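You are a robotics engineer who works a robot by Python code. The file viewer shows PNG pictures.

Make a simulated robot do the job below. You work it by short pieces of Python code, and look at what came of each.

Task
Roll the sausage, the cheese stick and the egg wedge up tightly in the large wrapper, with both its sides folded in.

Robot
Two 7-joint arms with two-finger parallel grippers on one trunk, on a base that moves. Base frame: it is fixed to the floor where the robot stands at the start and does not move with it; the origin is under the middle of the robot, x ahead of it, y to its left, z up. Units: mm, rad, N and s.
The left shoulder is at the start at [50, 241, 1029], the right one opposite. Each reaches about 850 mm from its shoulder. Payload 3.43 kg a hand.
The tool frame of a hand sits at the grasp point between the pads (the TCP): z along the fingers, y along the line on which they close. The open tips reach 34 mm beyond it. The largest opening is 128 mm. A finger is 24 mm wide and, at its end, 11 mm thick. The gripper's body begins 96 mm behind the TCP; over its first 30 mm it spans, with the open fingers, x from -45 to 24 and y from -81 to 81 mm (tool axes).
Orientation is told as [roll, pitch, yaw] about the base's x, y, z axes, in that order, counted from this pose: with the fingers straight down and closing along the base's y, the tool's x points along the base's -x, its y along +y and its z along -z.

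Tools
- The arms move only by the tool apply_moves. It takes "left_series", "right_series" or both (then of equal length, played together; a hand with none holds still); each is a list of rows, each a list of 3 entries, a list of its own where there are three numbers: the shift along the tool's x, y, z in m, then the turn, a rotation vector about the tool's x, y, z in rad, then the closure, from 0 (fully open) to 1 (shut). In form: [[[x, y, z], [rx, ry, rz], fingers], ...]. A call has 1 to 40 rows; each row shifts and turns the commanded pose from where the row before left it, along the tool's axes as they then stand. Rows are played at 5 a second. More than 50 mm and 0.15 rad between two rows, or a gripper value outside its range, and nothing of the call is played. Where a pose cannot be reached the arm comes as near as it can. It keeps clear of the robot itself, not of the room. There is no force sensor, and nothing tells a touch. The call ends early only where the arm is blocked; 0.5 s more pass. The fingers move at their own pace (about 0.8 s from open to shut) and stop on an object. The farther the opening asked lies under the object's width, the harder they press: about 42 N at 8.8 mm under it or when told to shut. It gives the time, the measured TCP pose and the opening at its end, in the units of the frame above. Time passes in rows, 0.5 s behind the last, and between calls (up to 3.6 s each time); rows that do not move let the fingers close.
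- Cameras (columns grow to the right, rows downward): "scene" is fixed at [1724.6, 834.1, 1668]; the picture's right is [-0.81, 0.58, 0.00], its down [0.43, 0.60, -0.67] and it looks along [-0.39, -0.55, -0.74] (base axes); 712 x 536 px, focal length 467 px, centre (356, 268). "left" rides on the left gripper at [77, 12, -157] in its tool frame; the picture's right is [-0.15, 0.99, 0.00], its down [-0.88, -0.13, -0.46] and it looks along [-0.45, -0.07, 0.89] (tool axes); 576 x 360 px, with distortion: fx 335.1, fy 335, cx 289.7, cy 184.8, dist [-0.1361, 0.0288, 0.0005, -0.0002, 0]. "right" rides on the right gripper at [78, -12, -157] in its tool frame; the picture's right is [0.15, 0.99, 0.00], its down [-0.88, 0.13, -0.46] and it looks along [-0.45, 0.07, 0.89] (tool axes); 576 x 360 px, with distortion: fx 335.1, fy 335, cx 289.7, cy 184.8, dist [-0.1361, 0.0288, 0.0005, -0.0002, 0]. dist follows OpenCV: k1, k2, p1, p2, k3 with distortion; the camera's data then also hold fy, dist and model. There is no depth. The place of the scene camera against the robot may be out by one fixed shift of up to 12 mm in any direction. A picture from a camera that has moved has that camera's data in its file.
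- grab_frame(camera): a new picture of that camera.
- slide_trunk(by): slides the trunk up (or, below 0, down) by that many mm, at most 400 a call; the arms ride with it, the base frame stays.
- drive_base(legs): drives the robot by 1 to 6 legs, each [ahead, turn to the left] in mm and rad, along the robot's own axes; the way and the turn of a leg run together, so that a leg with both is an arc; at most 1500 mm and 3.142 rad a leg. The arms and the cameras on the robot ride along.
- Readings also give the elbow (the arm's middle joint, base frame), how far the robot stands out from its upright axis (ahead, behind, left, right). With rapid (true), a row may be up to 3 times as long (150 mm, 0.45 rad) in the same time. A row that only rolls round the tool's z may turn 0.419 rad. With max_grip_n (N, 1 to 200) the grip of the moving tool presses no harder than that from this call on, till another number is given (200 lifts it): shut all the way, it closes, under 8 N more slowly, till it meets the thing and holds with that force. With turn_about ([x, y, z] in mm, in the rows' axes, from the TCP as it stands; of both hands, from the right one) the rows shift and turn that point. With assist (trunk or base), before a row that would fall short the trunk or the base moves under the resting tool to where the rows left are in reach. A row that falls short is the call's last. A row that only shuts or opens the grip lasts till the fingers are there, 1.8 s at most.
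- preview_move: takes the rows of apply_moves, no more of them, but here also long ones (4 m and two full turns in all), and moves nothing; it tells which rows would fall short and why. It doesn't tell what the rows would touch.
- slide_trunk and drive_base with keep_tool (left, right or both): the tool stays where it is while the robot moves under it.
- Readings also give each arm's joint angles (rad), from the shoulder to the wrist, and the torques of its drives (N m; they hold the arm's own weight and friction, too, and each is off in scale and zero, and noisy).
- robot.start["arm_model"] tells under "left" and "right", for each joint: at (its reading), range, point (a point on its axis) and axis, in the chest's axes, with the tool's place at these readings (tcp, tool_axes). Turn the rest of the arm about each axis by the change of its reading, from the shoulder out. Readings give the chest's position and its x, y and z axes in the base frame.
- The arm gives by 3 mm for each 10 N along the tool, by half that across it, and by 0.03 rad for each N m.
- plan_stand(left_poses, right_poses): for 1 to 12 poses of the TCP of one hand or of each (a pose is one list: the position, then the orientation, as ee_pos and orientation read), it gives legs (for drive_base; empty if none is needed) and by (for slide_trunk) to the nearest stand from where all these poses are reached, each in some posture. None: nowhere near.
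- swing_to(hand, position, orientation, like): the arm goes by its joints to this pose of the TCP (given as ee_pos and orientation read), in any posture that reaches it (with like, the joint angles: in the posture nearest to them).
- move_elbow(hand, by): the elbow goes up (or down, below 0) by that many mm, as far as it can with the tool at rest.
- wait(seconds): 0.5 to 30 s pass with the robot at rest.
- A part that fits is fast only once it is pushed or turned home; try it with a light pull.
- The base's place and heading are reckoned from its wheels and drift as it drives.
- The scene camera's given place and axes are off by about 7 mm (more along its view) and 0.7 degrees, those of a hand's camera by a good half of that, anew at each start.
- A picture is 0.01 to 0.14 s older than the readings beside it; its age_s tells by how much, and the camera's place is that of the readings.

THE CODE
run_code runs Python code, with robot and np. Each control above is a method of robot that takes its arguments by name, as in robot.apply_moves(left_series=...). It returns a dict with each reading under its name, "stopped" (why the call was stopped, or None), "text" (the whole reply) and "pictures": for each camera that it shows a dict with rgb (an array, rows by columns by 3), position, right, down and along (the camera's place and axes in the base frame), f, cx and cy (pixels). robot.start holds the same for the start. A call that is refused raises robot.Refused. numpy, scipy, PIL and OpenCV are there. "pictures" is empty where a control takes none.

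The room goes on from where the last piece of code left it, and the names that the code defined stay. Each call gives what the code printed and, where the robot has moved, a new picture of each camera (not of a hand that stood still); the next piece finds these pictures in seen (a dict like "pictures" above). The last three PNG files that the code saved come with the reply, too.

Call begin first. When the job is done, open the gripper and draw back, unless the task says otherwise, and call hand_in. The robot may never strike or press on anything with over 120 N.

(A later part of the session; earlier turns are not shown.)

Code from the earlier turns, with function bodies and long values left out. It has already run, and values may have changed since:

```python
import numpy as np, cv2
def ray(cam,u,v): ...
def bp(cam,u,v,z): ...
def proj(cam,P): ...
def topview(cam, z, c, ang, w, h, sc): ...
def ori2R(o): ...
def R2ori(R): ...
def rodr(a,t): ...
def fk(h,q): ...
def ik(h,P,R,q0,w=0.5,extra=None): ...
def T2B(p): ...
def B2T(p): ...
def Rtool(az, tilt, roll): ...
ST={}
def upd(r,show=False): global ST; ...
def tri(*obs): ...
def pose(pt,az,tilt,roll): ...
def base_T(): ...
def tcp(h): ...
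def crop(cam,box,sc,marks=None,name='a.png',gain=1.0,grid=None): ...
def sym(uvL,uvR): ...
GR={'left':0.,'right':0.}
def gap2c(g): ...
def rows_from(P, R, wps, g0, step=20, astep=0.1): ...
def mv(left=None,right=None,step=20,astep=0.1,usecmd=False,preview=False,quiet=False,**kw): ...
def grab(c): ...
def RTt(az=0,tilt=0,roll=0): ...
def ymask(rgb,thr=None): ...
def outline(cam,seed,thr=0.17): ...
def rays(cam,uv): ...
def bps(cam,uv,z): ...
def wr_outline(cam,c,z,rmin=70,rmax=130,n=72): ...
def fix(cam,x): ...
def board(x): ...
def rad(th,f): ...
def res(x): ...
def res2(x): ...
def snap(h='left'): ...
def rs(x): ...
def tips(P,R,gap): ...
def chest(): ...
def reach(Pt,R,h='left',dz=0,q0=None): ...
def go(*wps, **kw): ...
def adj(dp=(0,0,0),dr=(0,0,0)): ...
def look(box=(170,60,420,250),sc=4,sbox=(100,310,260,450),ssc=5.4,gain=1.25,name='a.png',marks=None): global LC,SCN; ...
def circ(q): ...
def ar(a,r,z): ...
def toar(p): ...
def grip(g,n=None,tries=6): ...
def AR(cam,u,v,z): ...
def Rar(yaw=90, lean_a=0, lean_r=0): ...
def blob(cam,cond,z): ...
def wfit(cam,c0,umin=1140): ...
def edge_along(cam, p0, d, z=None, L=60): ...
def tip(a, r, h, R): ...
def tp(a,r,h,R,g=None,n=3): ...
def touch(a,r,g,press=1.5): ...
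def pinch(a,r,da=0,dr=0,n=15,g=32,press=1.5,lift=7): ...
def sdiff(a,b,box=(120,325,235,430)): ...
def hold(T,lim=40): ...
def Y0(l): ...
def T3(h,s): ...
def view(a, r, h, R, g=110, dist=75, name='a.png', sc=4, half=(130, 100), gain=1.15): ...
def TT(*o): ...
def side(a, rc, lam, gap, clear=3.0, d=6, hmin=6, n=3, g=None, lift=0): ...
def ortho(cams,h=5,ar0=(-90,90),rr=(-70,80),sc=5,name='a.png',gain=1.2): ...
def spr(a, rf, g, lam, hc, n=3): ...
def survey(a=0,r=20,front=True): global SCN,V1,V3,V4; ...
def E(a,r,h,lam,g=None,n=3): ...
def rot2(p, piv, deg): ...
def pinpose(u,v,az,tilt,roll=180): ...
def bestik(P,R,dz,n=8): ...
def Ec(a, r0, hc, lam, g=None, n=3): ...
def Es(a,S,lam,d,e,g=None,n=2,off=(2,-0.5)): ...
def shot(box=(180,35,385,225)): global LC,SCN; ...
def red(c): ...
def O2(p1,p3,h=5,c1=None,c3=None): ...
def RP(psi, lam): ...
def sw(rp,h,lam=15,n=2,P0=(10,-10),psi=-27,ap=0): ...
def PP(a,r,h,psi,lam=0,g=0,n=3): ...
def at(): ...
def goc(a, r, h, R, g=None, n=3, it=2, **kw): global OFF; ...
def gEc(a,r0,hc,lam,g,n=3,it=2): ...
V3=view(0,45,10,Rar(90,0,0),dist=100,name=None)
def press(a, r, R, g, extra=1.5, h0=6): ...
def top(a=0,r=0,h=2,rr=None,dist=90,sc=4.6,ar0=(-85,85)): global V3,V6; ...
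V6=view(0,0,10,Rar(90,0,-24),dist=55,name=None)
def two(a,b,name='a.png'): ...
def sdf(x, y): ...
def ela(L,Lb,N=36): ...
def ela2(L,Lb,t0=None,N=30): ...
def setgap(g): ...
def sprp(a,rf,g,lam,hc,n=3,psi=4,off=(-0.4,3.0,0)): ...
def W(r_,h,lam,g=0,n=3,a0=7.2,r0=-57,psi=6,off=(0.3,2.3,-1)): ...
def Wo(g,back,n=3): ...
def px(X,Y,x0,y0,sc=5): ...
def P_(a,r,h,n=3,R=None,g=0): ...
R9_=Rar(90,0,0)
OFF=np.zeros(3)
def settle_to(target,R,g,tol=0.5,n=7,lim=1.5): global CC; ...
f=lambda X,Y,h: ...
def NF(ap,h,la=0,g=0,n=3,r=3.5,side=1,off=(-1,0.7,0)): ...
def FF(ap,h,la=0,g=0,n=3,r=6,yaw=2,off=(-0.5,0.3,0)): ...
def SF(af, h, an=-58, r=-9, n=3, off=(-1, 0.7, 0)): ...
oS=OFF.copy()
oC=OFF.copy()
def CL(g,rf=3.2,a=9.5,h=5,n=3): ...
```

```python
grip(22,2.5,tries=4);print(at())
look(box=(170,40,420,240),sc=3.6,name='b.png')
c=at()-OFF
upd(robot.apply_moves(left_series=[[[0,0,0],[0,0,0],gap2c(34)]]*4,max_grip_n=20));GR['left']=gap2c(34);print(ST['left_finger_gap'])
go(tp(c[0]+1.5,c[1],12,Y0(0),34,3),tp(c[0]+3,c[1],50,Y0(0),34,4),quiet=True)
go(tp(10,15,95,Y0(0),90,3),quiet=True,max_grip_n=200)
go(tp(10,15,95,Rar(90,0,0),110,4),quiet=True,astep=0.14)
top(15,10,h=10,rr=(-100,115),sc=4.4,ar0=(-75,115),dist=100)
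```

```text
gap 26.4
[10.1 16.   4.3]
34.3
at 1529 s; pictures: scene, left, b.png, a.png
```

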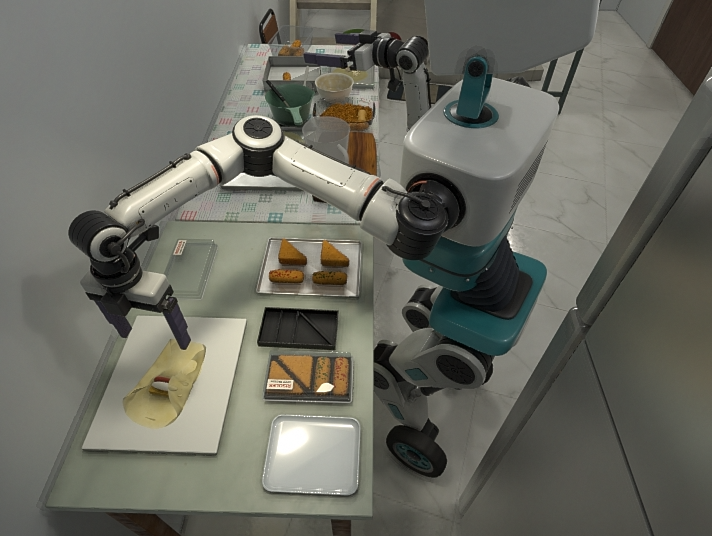

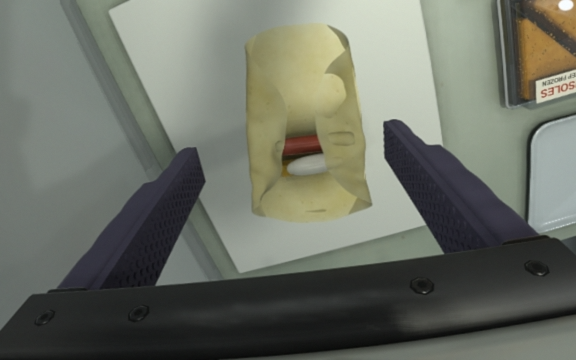

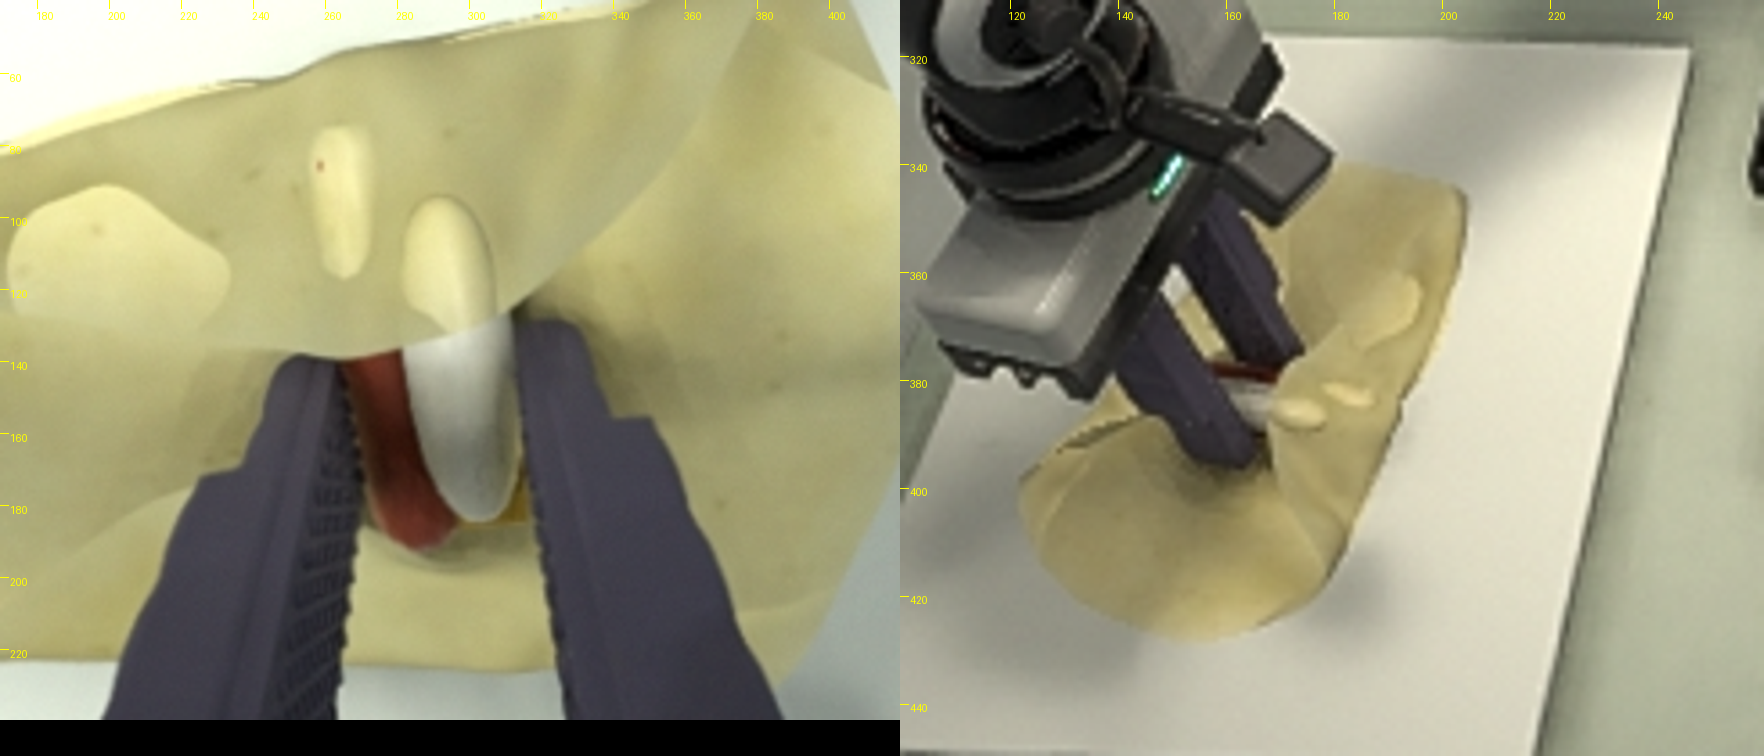

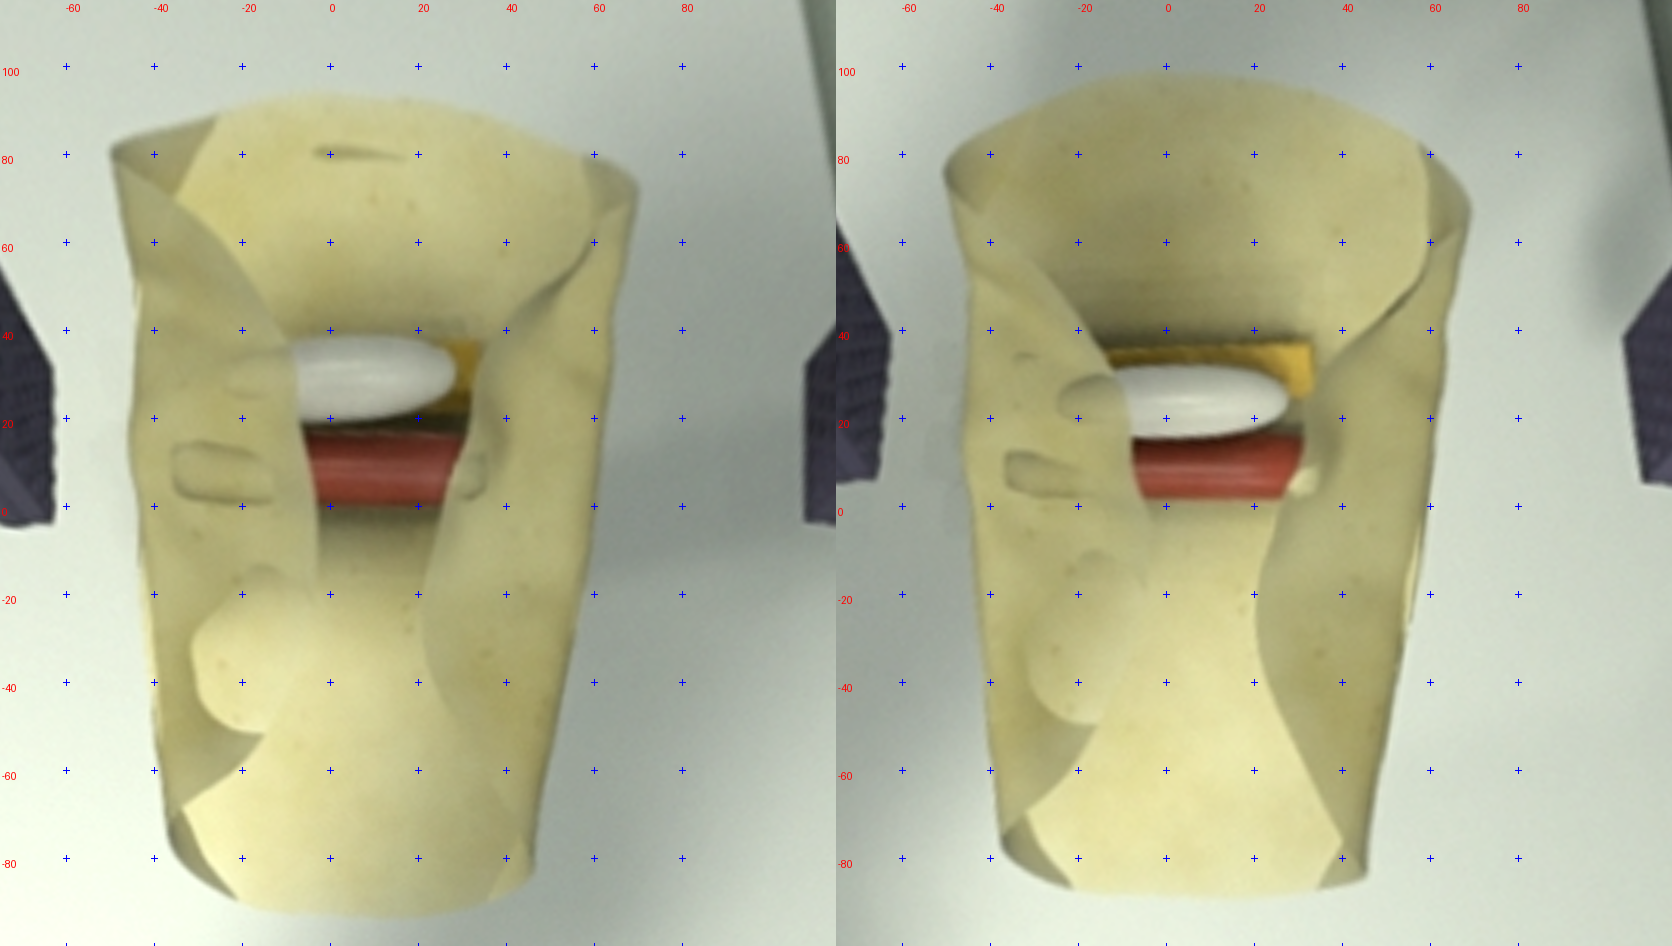

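```python
go(SF(7,50,an=-60,r=-13,off=oS),quiet=True)
setgap(67)
goc(-26.5,-13,22,R9_,67,n=3);oS=OFF.copy()
go(SF(7,3.8,an=-60,r=-13,n=4,off=oS),quiet=True);print(at())
go(SF(20,3.8,an=-60,r=-13,off=oS),SF(35,4,an=-60,r=-13,off=oS),SF(48,6,an=-60,r=-13,off=oS),SF(58,10,an=-60,r=-13,off=oS),quiet=True,max_grip_n=200);print(at(),ST['left_finger_gap'])
upd(robot.wait(seconds=1.0))
look(box=(110,40,410,260),sc=3.3)
```

```text
gap set 66.9
at [-26.9 -10.9  22.1] off [-0.5  1.8  0.1] gap 66.9
[-25.6 -13.4   2.8]
[ -0.3 -15.8   9.1] 117.6
at 1537 s; pictures: scene, left, a.png
```

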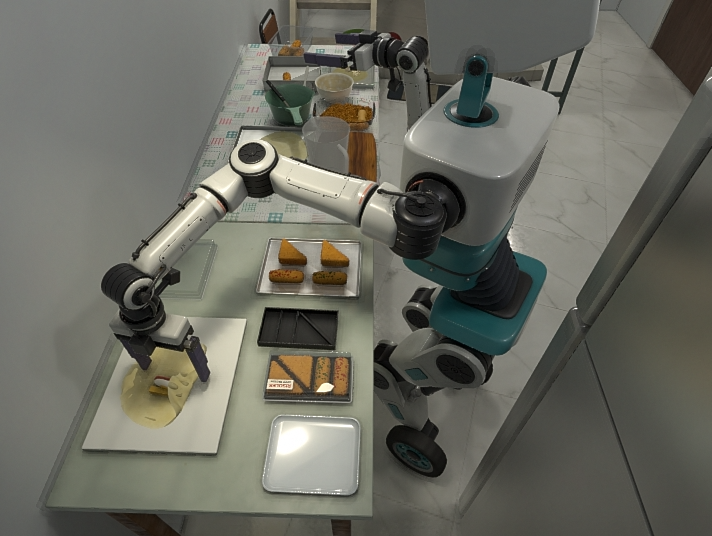

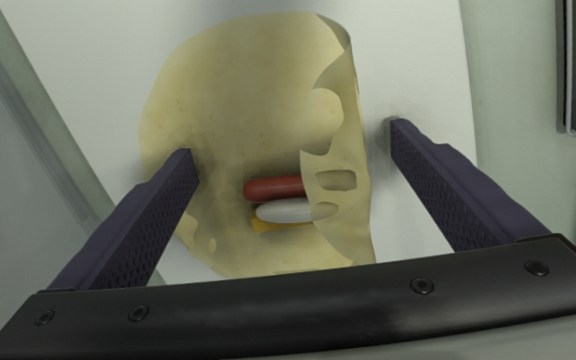

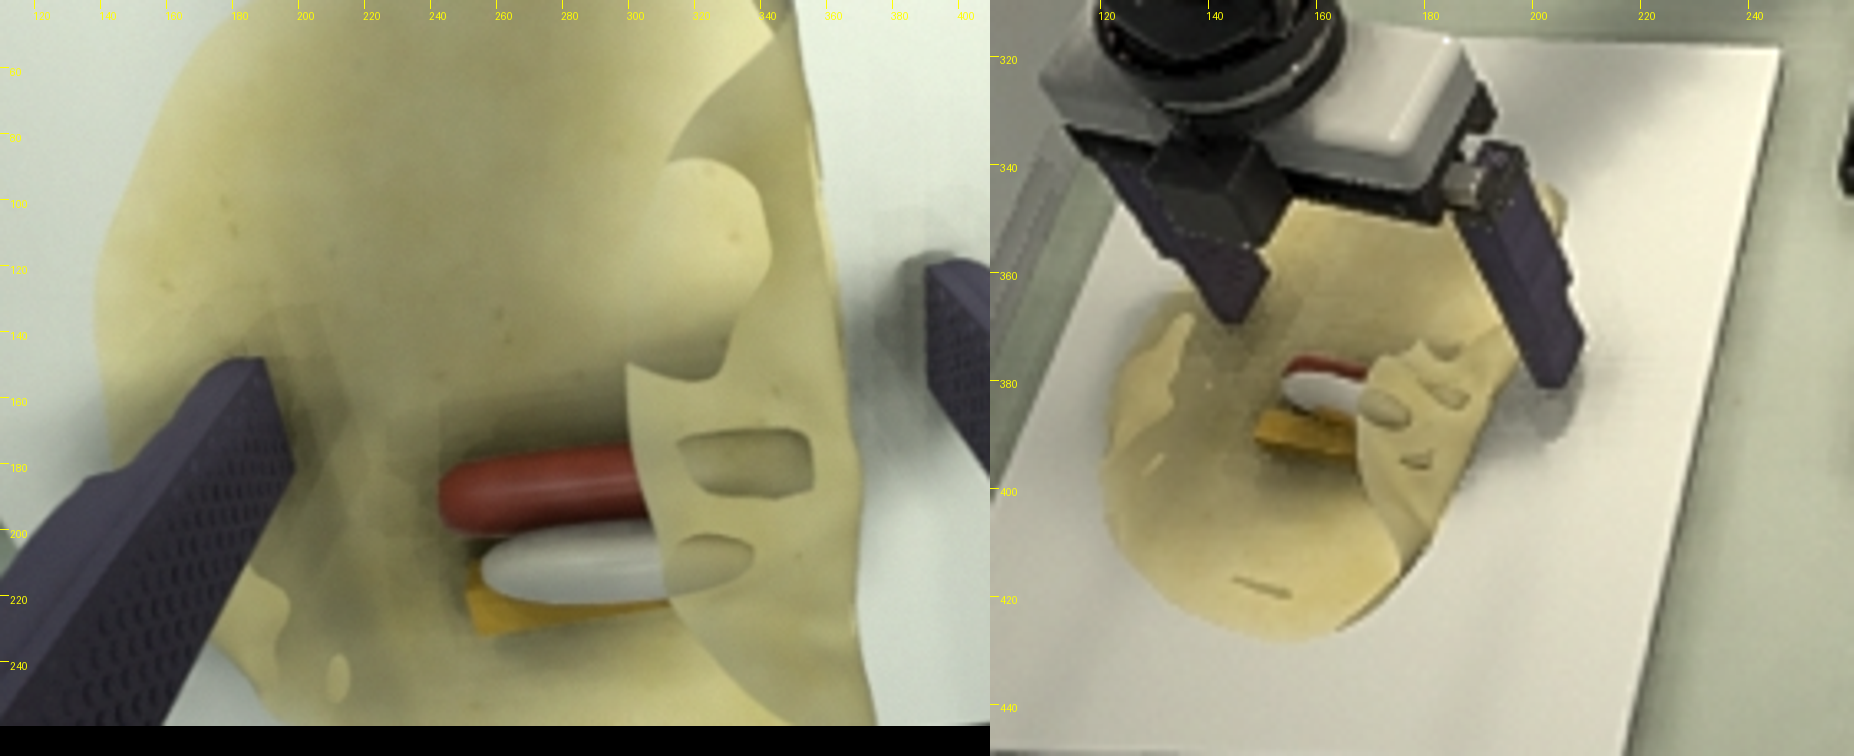

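```python
go(SF(58,50,an=-60,r=-13,off=oS),quiet=True)
top(25,10,h=1,rr=(-100,115),sc=4.4,ar0=(-70,120),dist=110)
ortho([V3,V6],h=12,rr=(-20,60),ar0=(-60,60),sc=7,name='b.png')
```

```text
at 1540 s; pictures: scene, left, a.png, b.png
```

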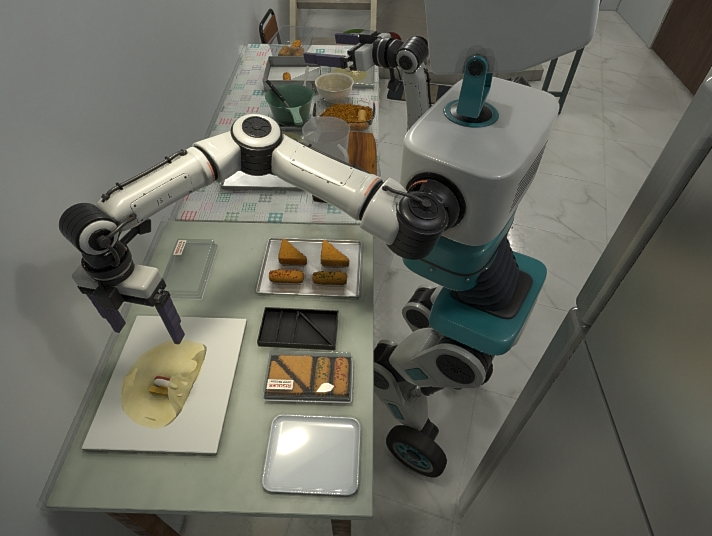

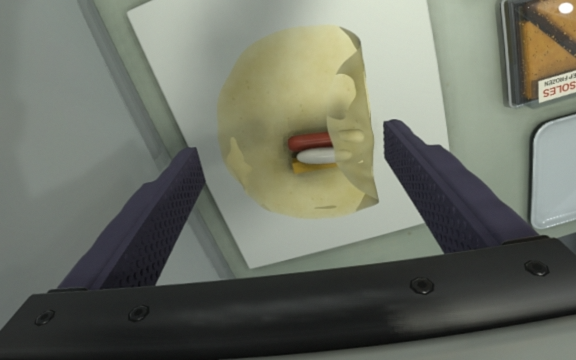

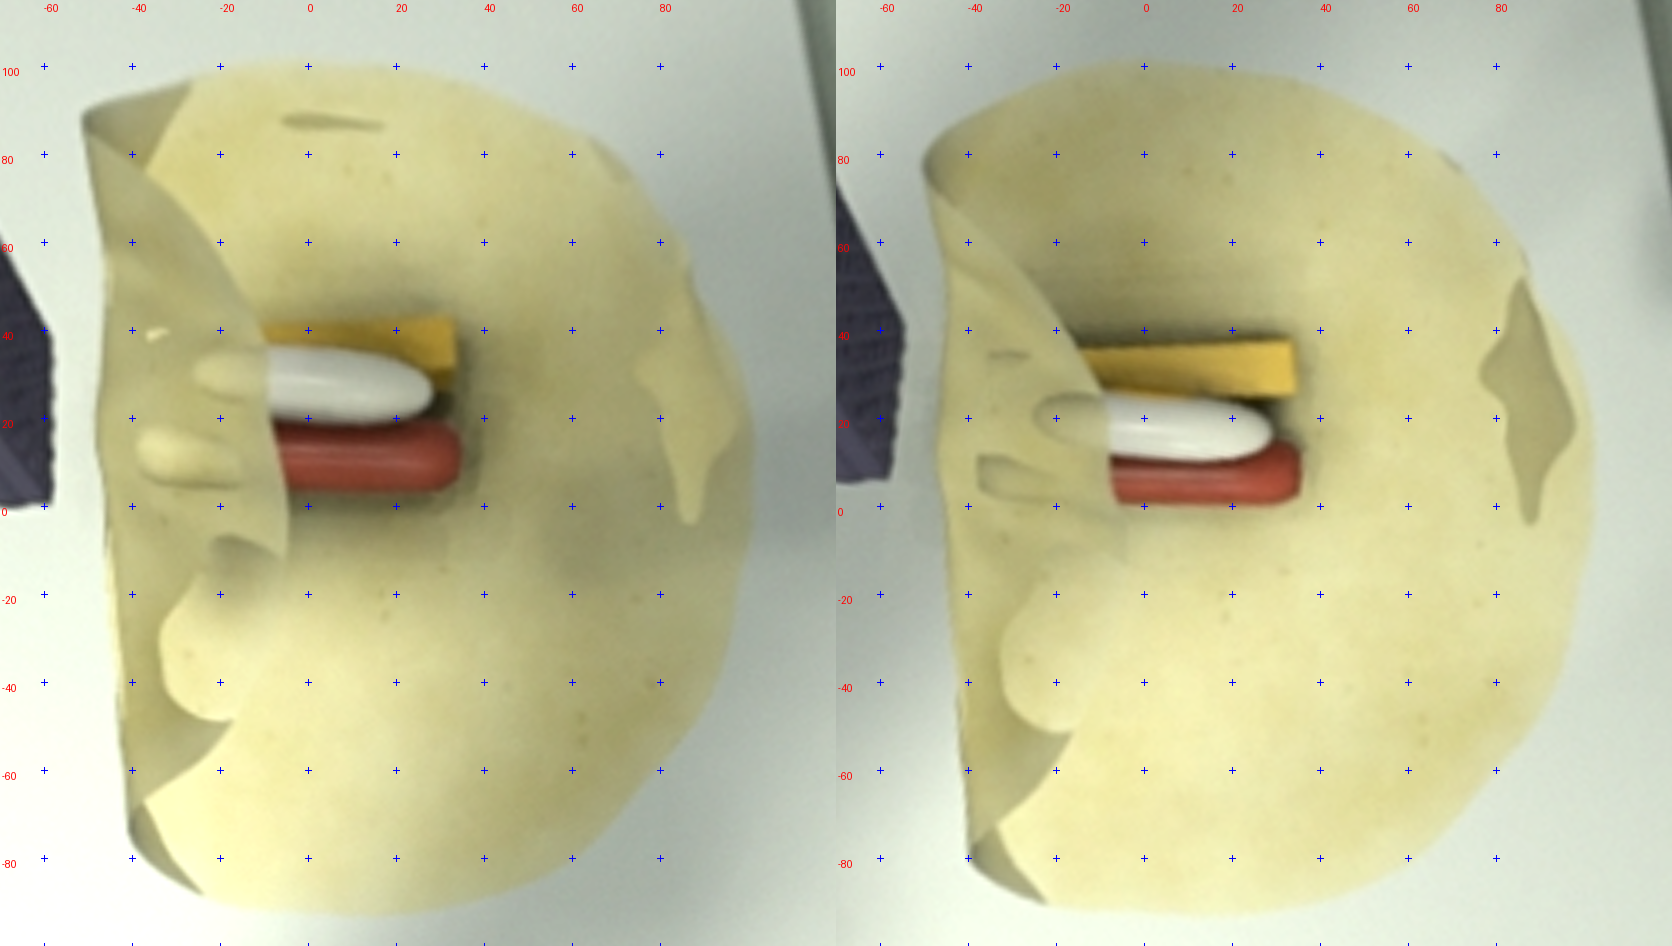

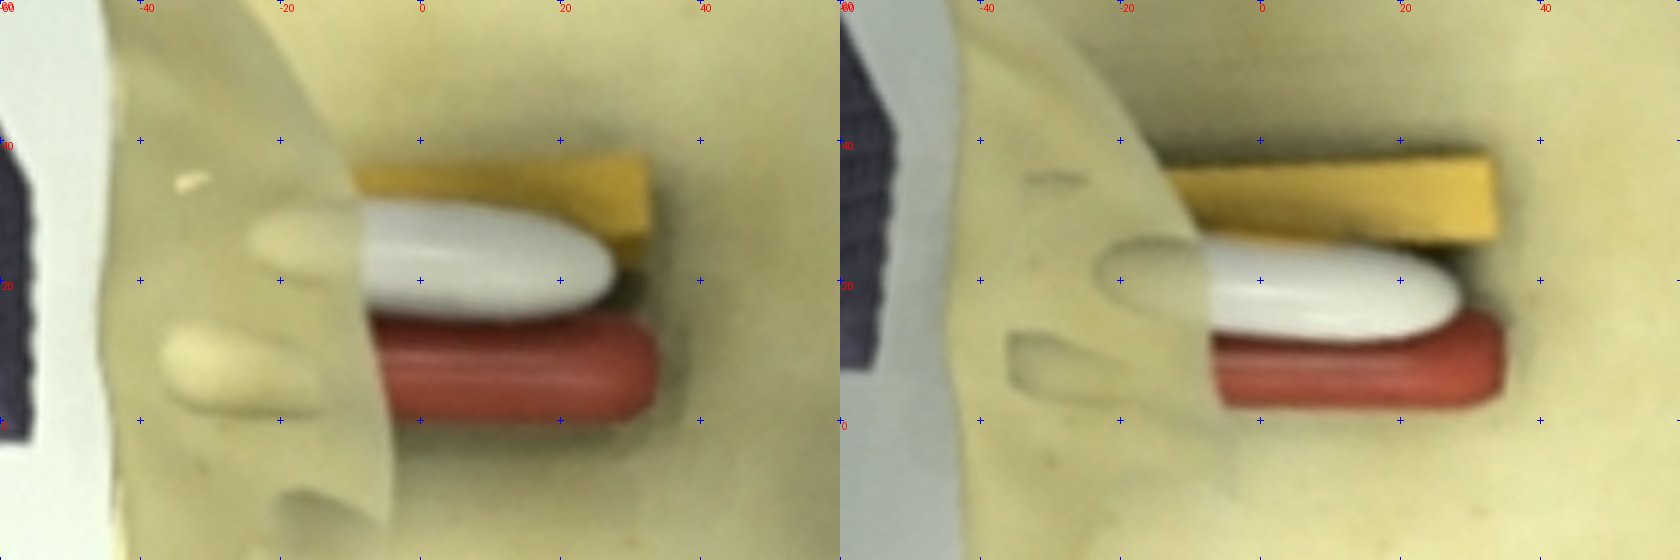

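```python
go(tp(11,19,95,Rar(90,0,0),60,3),quiet=True)
go(tp(11,19,95,Y0(0),48,3),quiet=True,astep=0.14)
setgap(45)
goc(11,19.3,32,Y0(0),45,n=4)
goc(11,19.3,4.5,Y0(0),45,n=5,it=1);oC=OFF.copy()
look(box=(170,40,420,240),sc=3.6,name='b.png')
go(CL(39,-1,11,4.5),CL(34,-0.3,11,4.5),CL(30,0,11,4.5),CL(27,0,11,4.5),quiet=True,max_grip_n=6);print(at(),ST['left_finger_gap'])
grip(20,3,tries=6);pq=at();print(pq)
c=pq-OFF
go(tp(c[0],c[1],c[2]+2.5,Y0(0),20,3),tp(c[0],c[1],c[2]+2.5,Y0(0),20,3),quiet=True);print(at(),ST['left_finger_gap'])
look(box=(170,40,420,240),sc=3.6)
```

```text
gap set 45.4
at [11.  21.  32.3] off [-0.2  0.7 -1.4] gap 45.4
at [11.3 19.   5.6] off [ 0.1  0.4 -0.3] gap 45.4
[11.2 12.7  3.9] 28.6
gap 26.6
[11.3 12.5  4.2]
[12.5 11.9  5.3] 26.6
at 1561 s; pictures: scene, left, b.png, a.png
```

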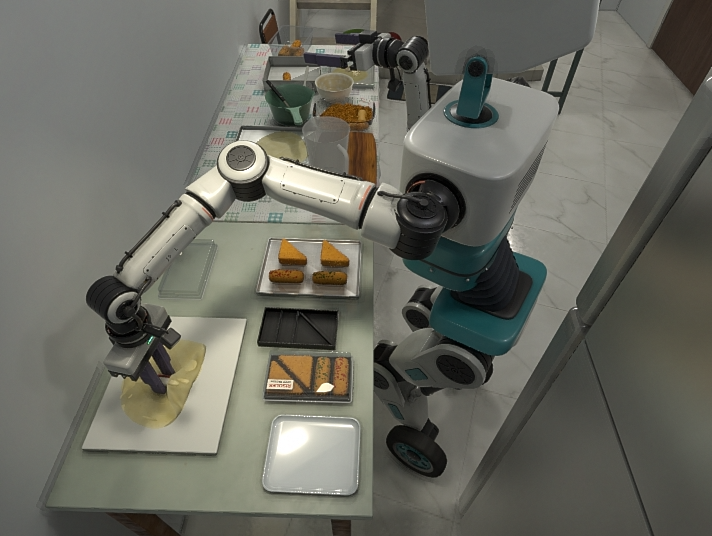

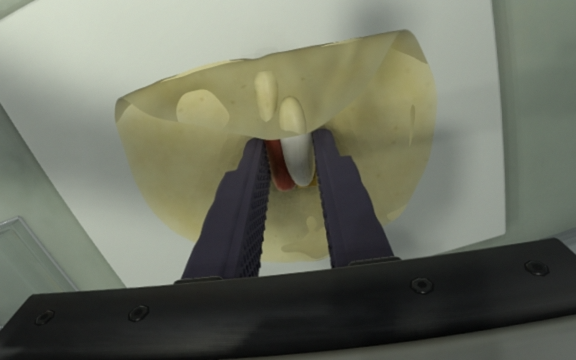

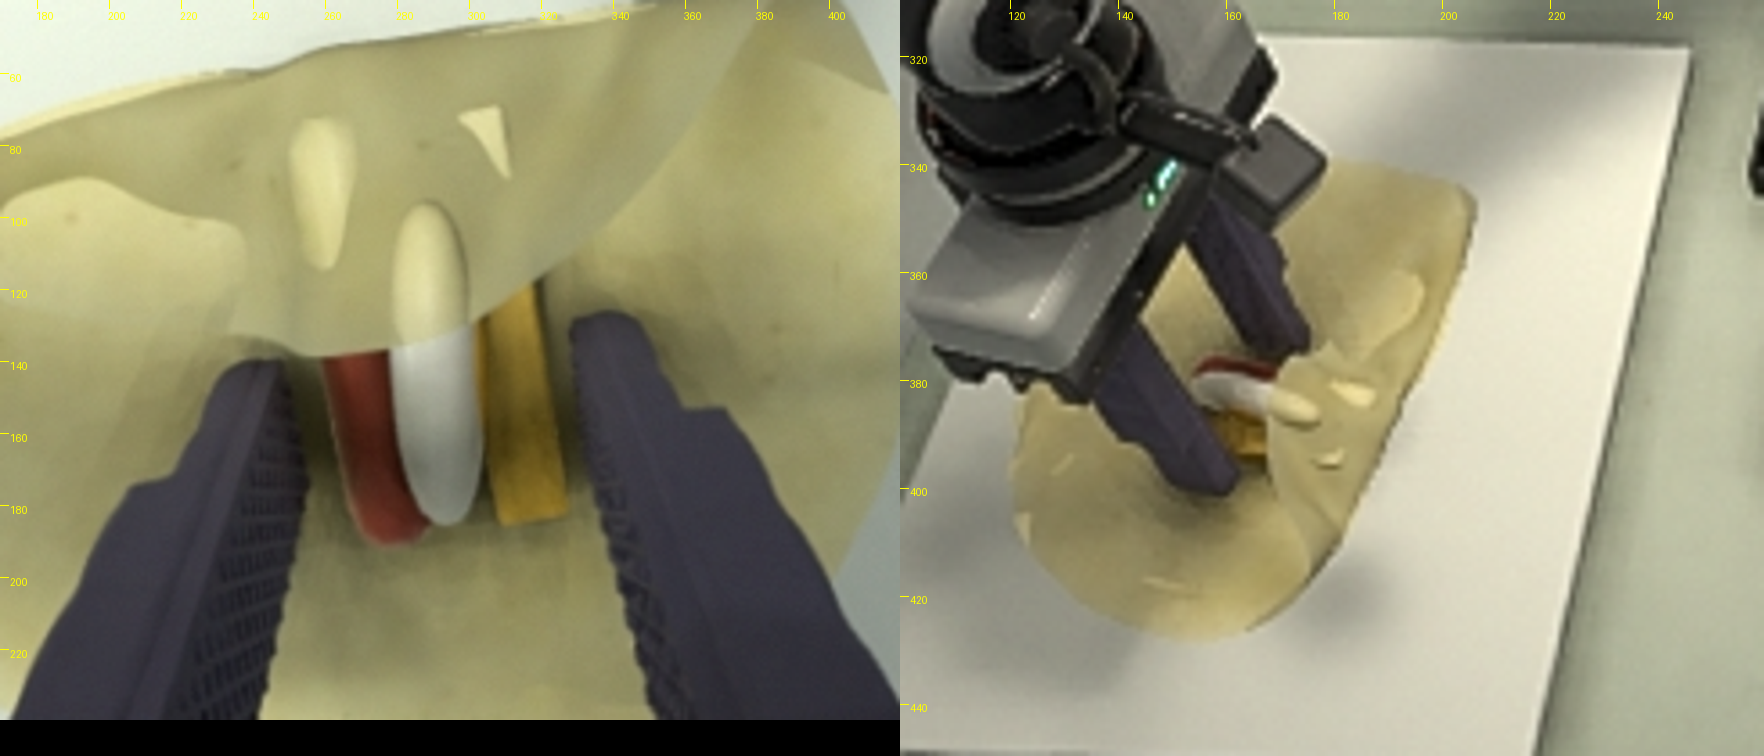

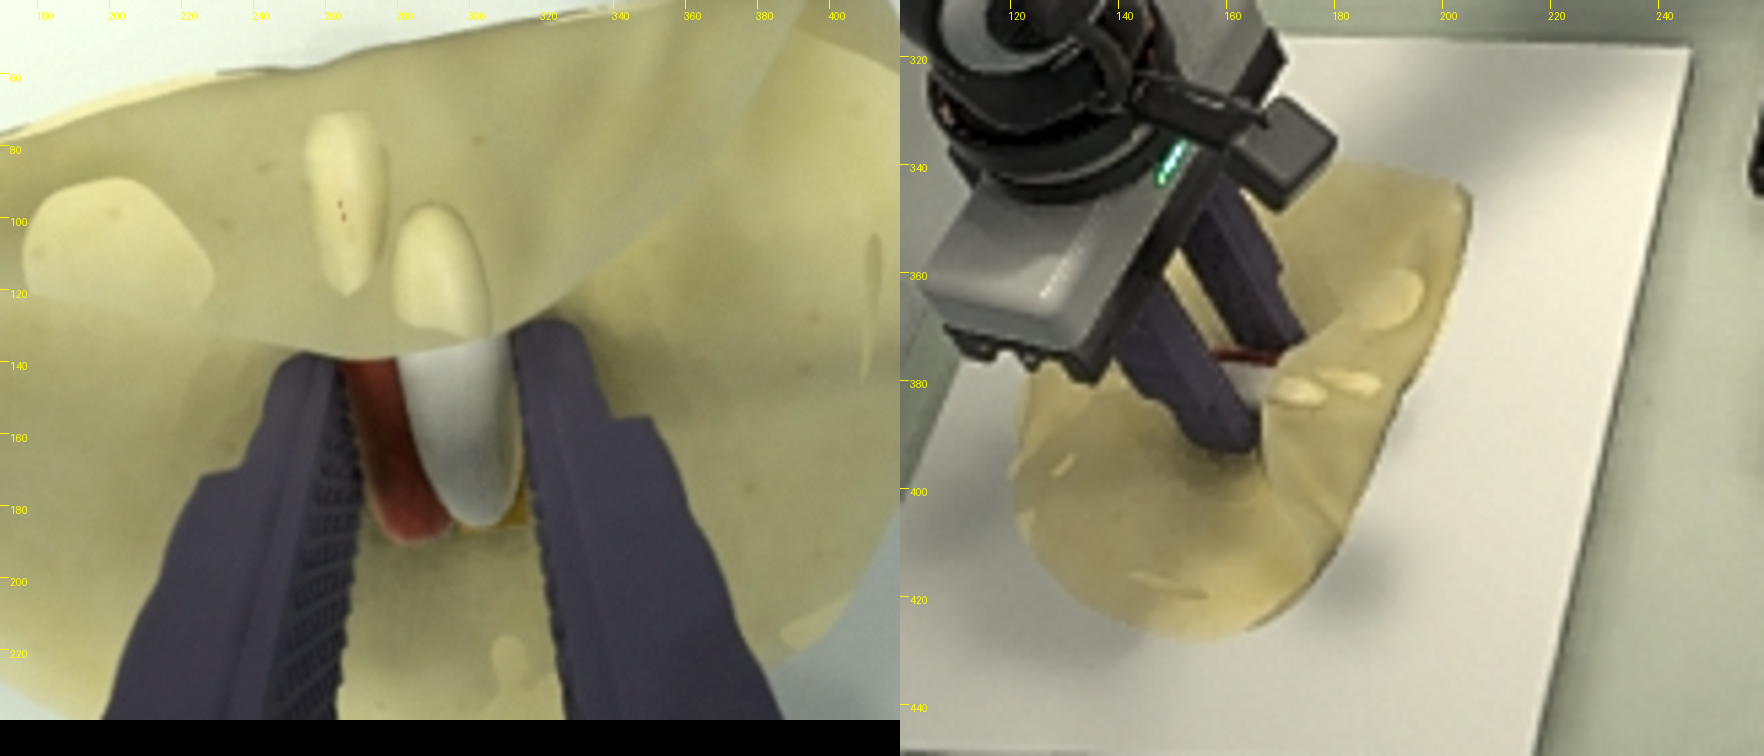

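```python
go(tp(c[0],c[1],c[2]+4,Y0(0),20,3),quiet=True);print(at())
OFF=at()-np.array([c[0],c[1],c[2]+4])
settle_to([11.5,12.3,4.6],Y0(0),20,lim=1.0)
upd(robot.apply_moves(left_series=[[[0,0,0],[0,0,0],gap2c(g)] for g in (27,29,31,33,35,35,35)],max_grip_n=10));GR['left']=gap2c(35);print(ST['left_finger_gap'])
upd(robot.wait(seconds=1.5))
look(box=(170,40,420,240),sc=3.6,name='b.png')
go(tp(CC[0]+1.5,CC[1],14,Y0(0),35,3),tp(CC[0]+3,CC[1],55,Y0(0),35,4),quiet=True)
go(tp(25,12,60,Y0(0),60,3),quiet=True,max_grip_n=200)
upd(robot.wait(seconds=3))
look(box=(170,0,420,200),sc=3.6)
```

```text
[11.  12.4  6.9]
settled [10.1 11.1  4.3]
34.7
at 1574 s; pictures: scene, left, b.png, a.png
```

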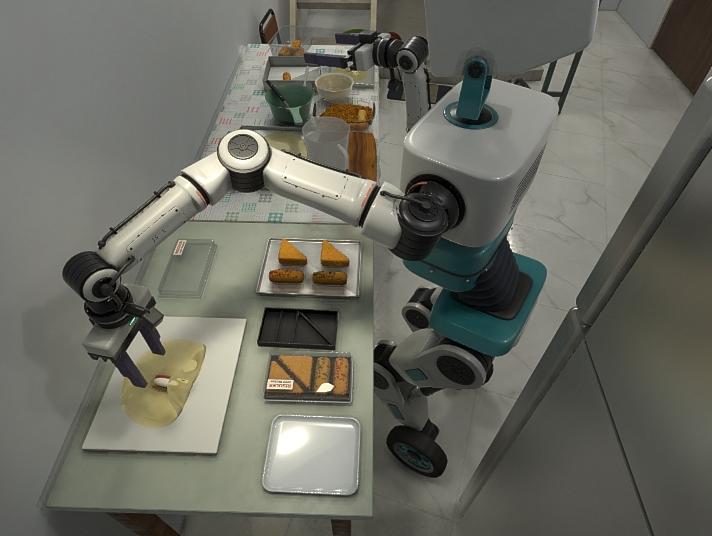

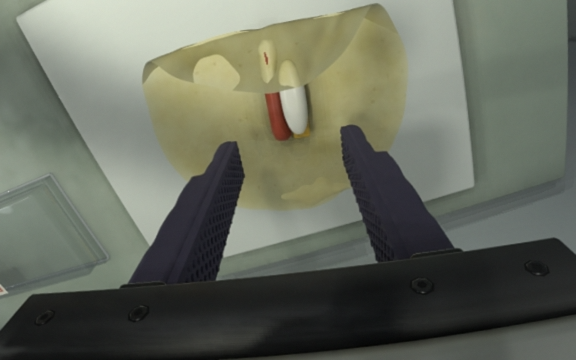

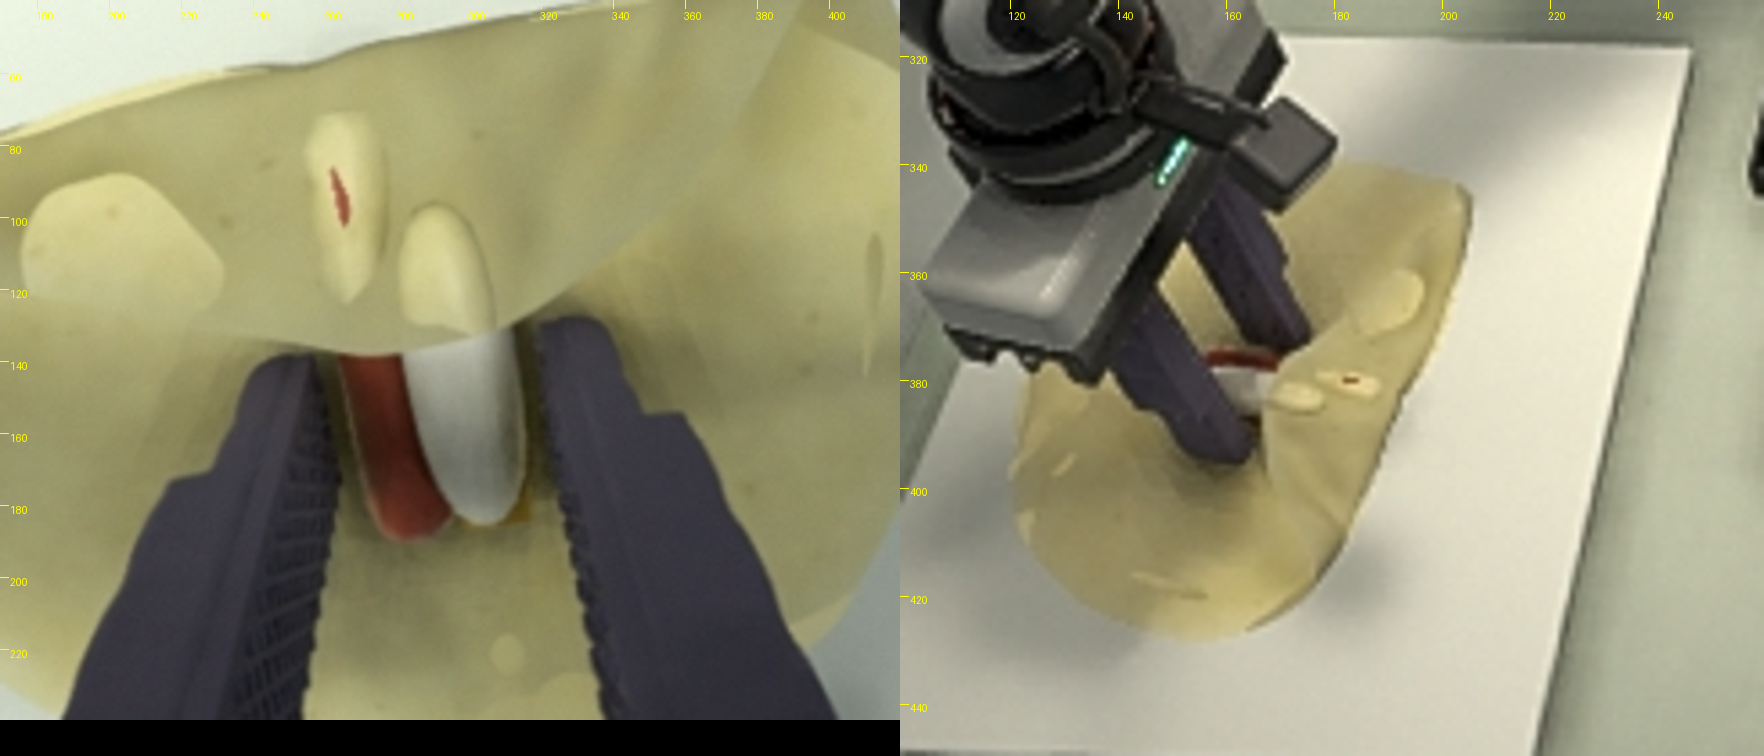

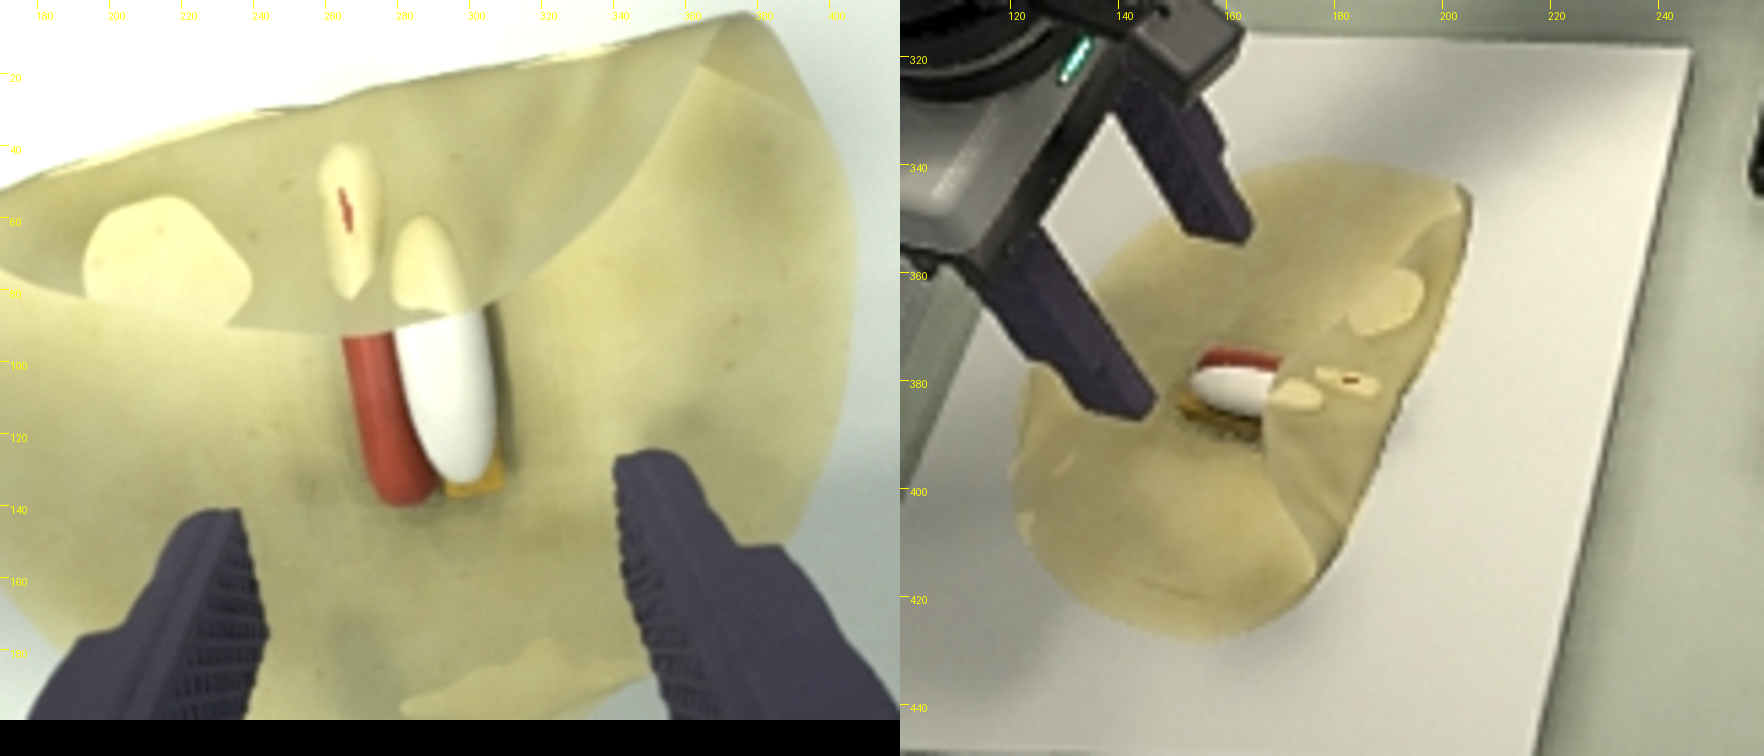

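```python
Rf=Rar(2,6,0)
go(tp(80,6,50,Rf,23,4),quiet=True)
setgap(23)
goc(102,6,22,Rf,23,n=4,it=1)
LC=snap()
ortho([LC],h=1,rr=(-50,60),ar0=(45,125),sc=6,name='b.png')
goc(102,6,7,Rf,23,n=3)
c=np.array([102,6,7])-OFF
for hh in (3,1,-1.3):
    go(tp(c[0],c[1],hh,Rf,23,2),quiet=True);print(hh,at())
cP=np.array([c[0],c[1],-1.3])
look(box=(170,20,420,200),sbox=(60,310,220,450))
```

```text
gap set 22.8
at [101.6   5.1  21.7] off [-0.6 -0.6 -1.9] gap 22.8
at [100.9   4.7   6.2] off [-1.2 -1.  -2. ] gap 22.8
3 [101.4   7.4   1.9]
1 [101.2   7.5   1.7]
-1.3 [101.6   7.6   1.7]
at 1581 s; pictures: scene, left, b.png, a.png
```

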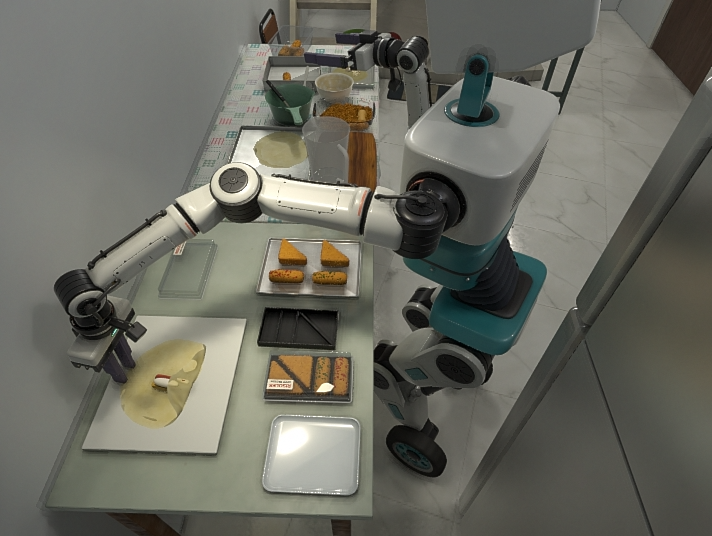

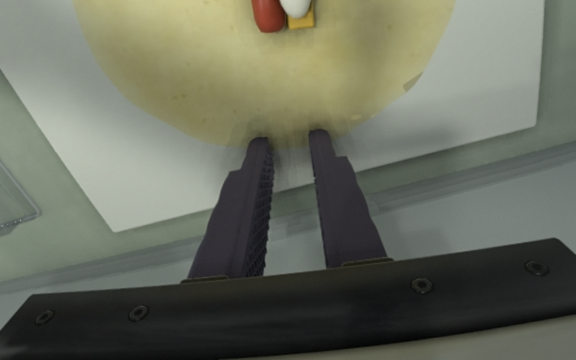

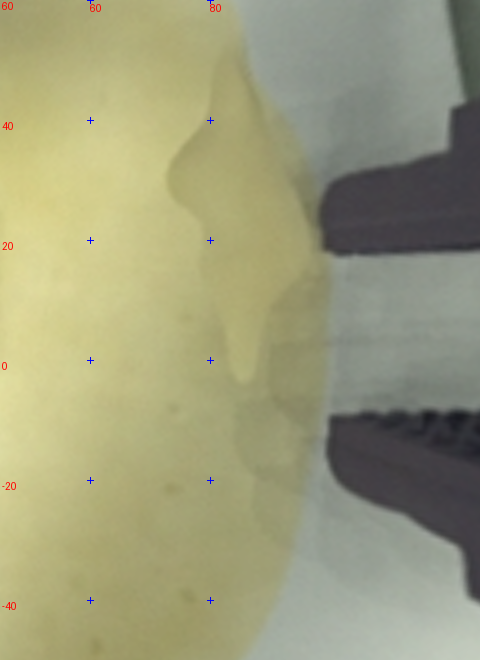

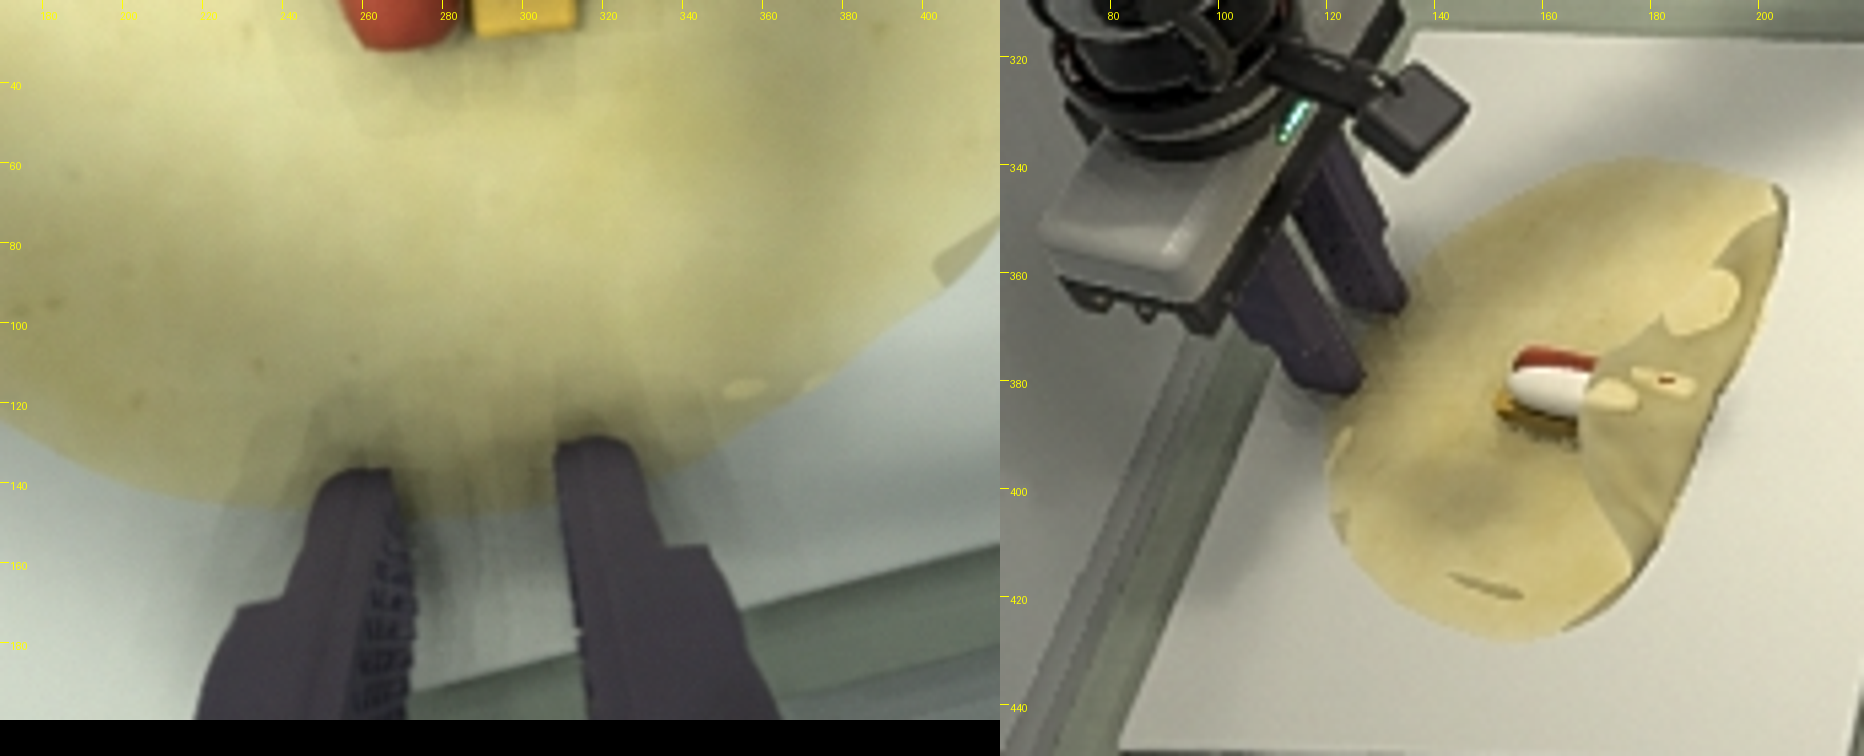

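```python
cP[2]=-0.3
go(tp(*cP,Rf,23,1),tp(*cP,Rf,12,3),tp(*cP,Rf,0,3),tp(*cP,Rf,0,3),quiet=True,max_grip_n=15);print(at(),ST['left_finger_gap'])
go(tp(cP[0]-2,cP[1],cP[2]+14,Rf,0,3),quiet=True);print(at(),ST['left_finger_gap'])
look(box=(170,20,420,200),sbox=(60,310,220,450),name='b.png')
oF=(-0.8,0,-1.2)
go(FF(84,20,6,r=7.5,off=oF),FF(73,31,4,r=8,off=oF),FF(59,39,2,r=9,off=oF),FF(45,43,0,r=10,off=oF),quiet=True);print(at(),ST['left_finger_gap'])
look(box=(150,20,450,240),sc=3.3)
```

```text
[101.9   7.4   1.7] 2.1
[101.8   6.8  12.6] 2.1
[53.2 11.6 44. ] 2.1
at 1588 s; pictures: scene, left, b.png, a.png
```

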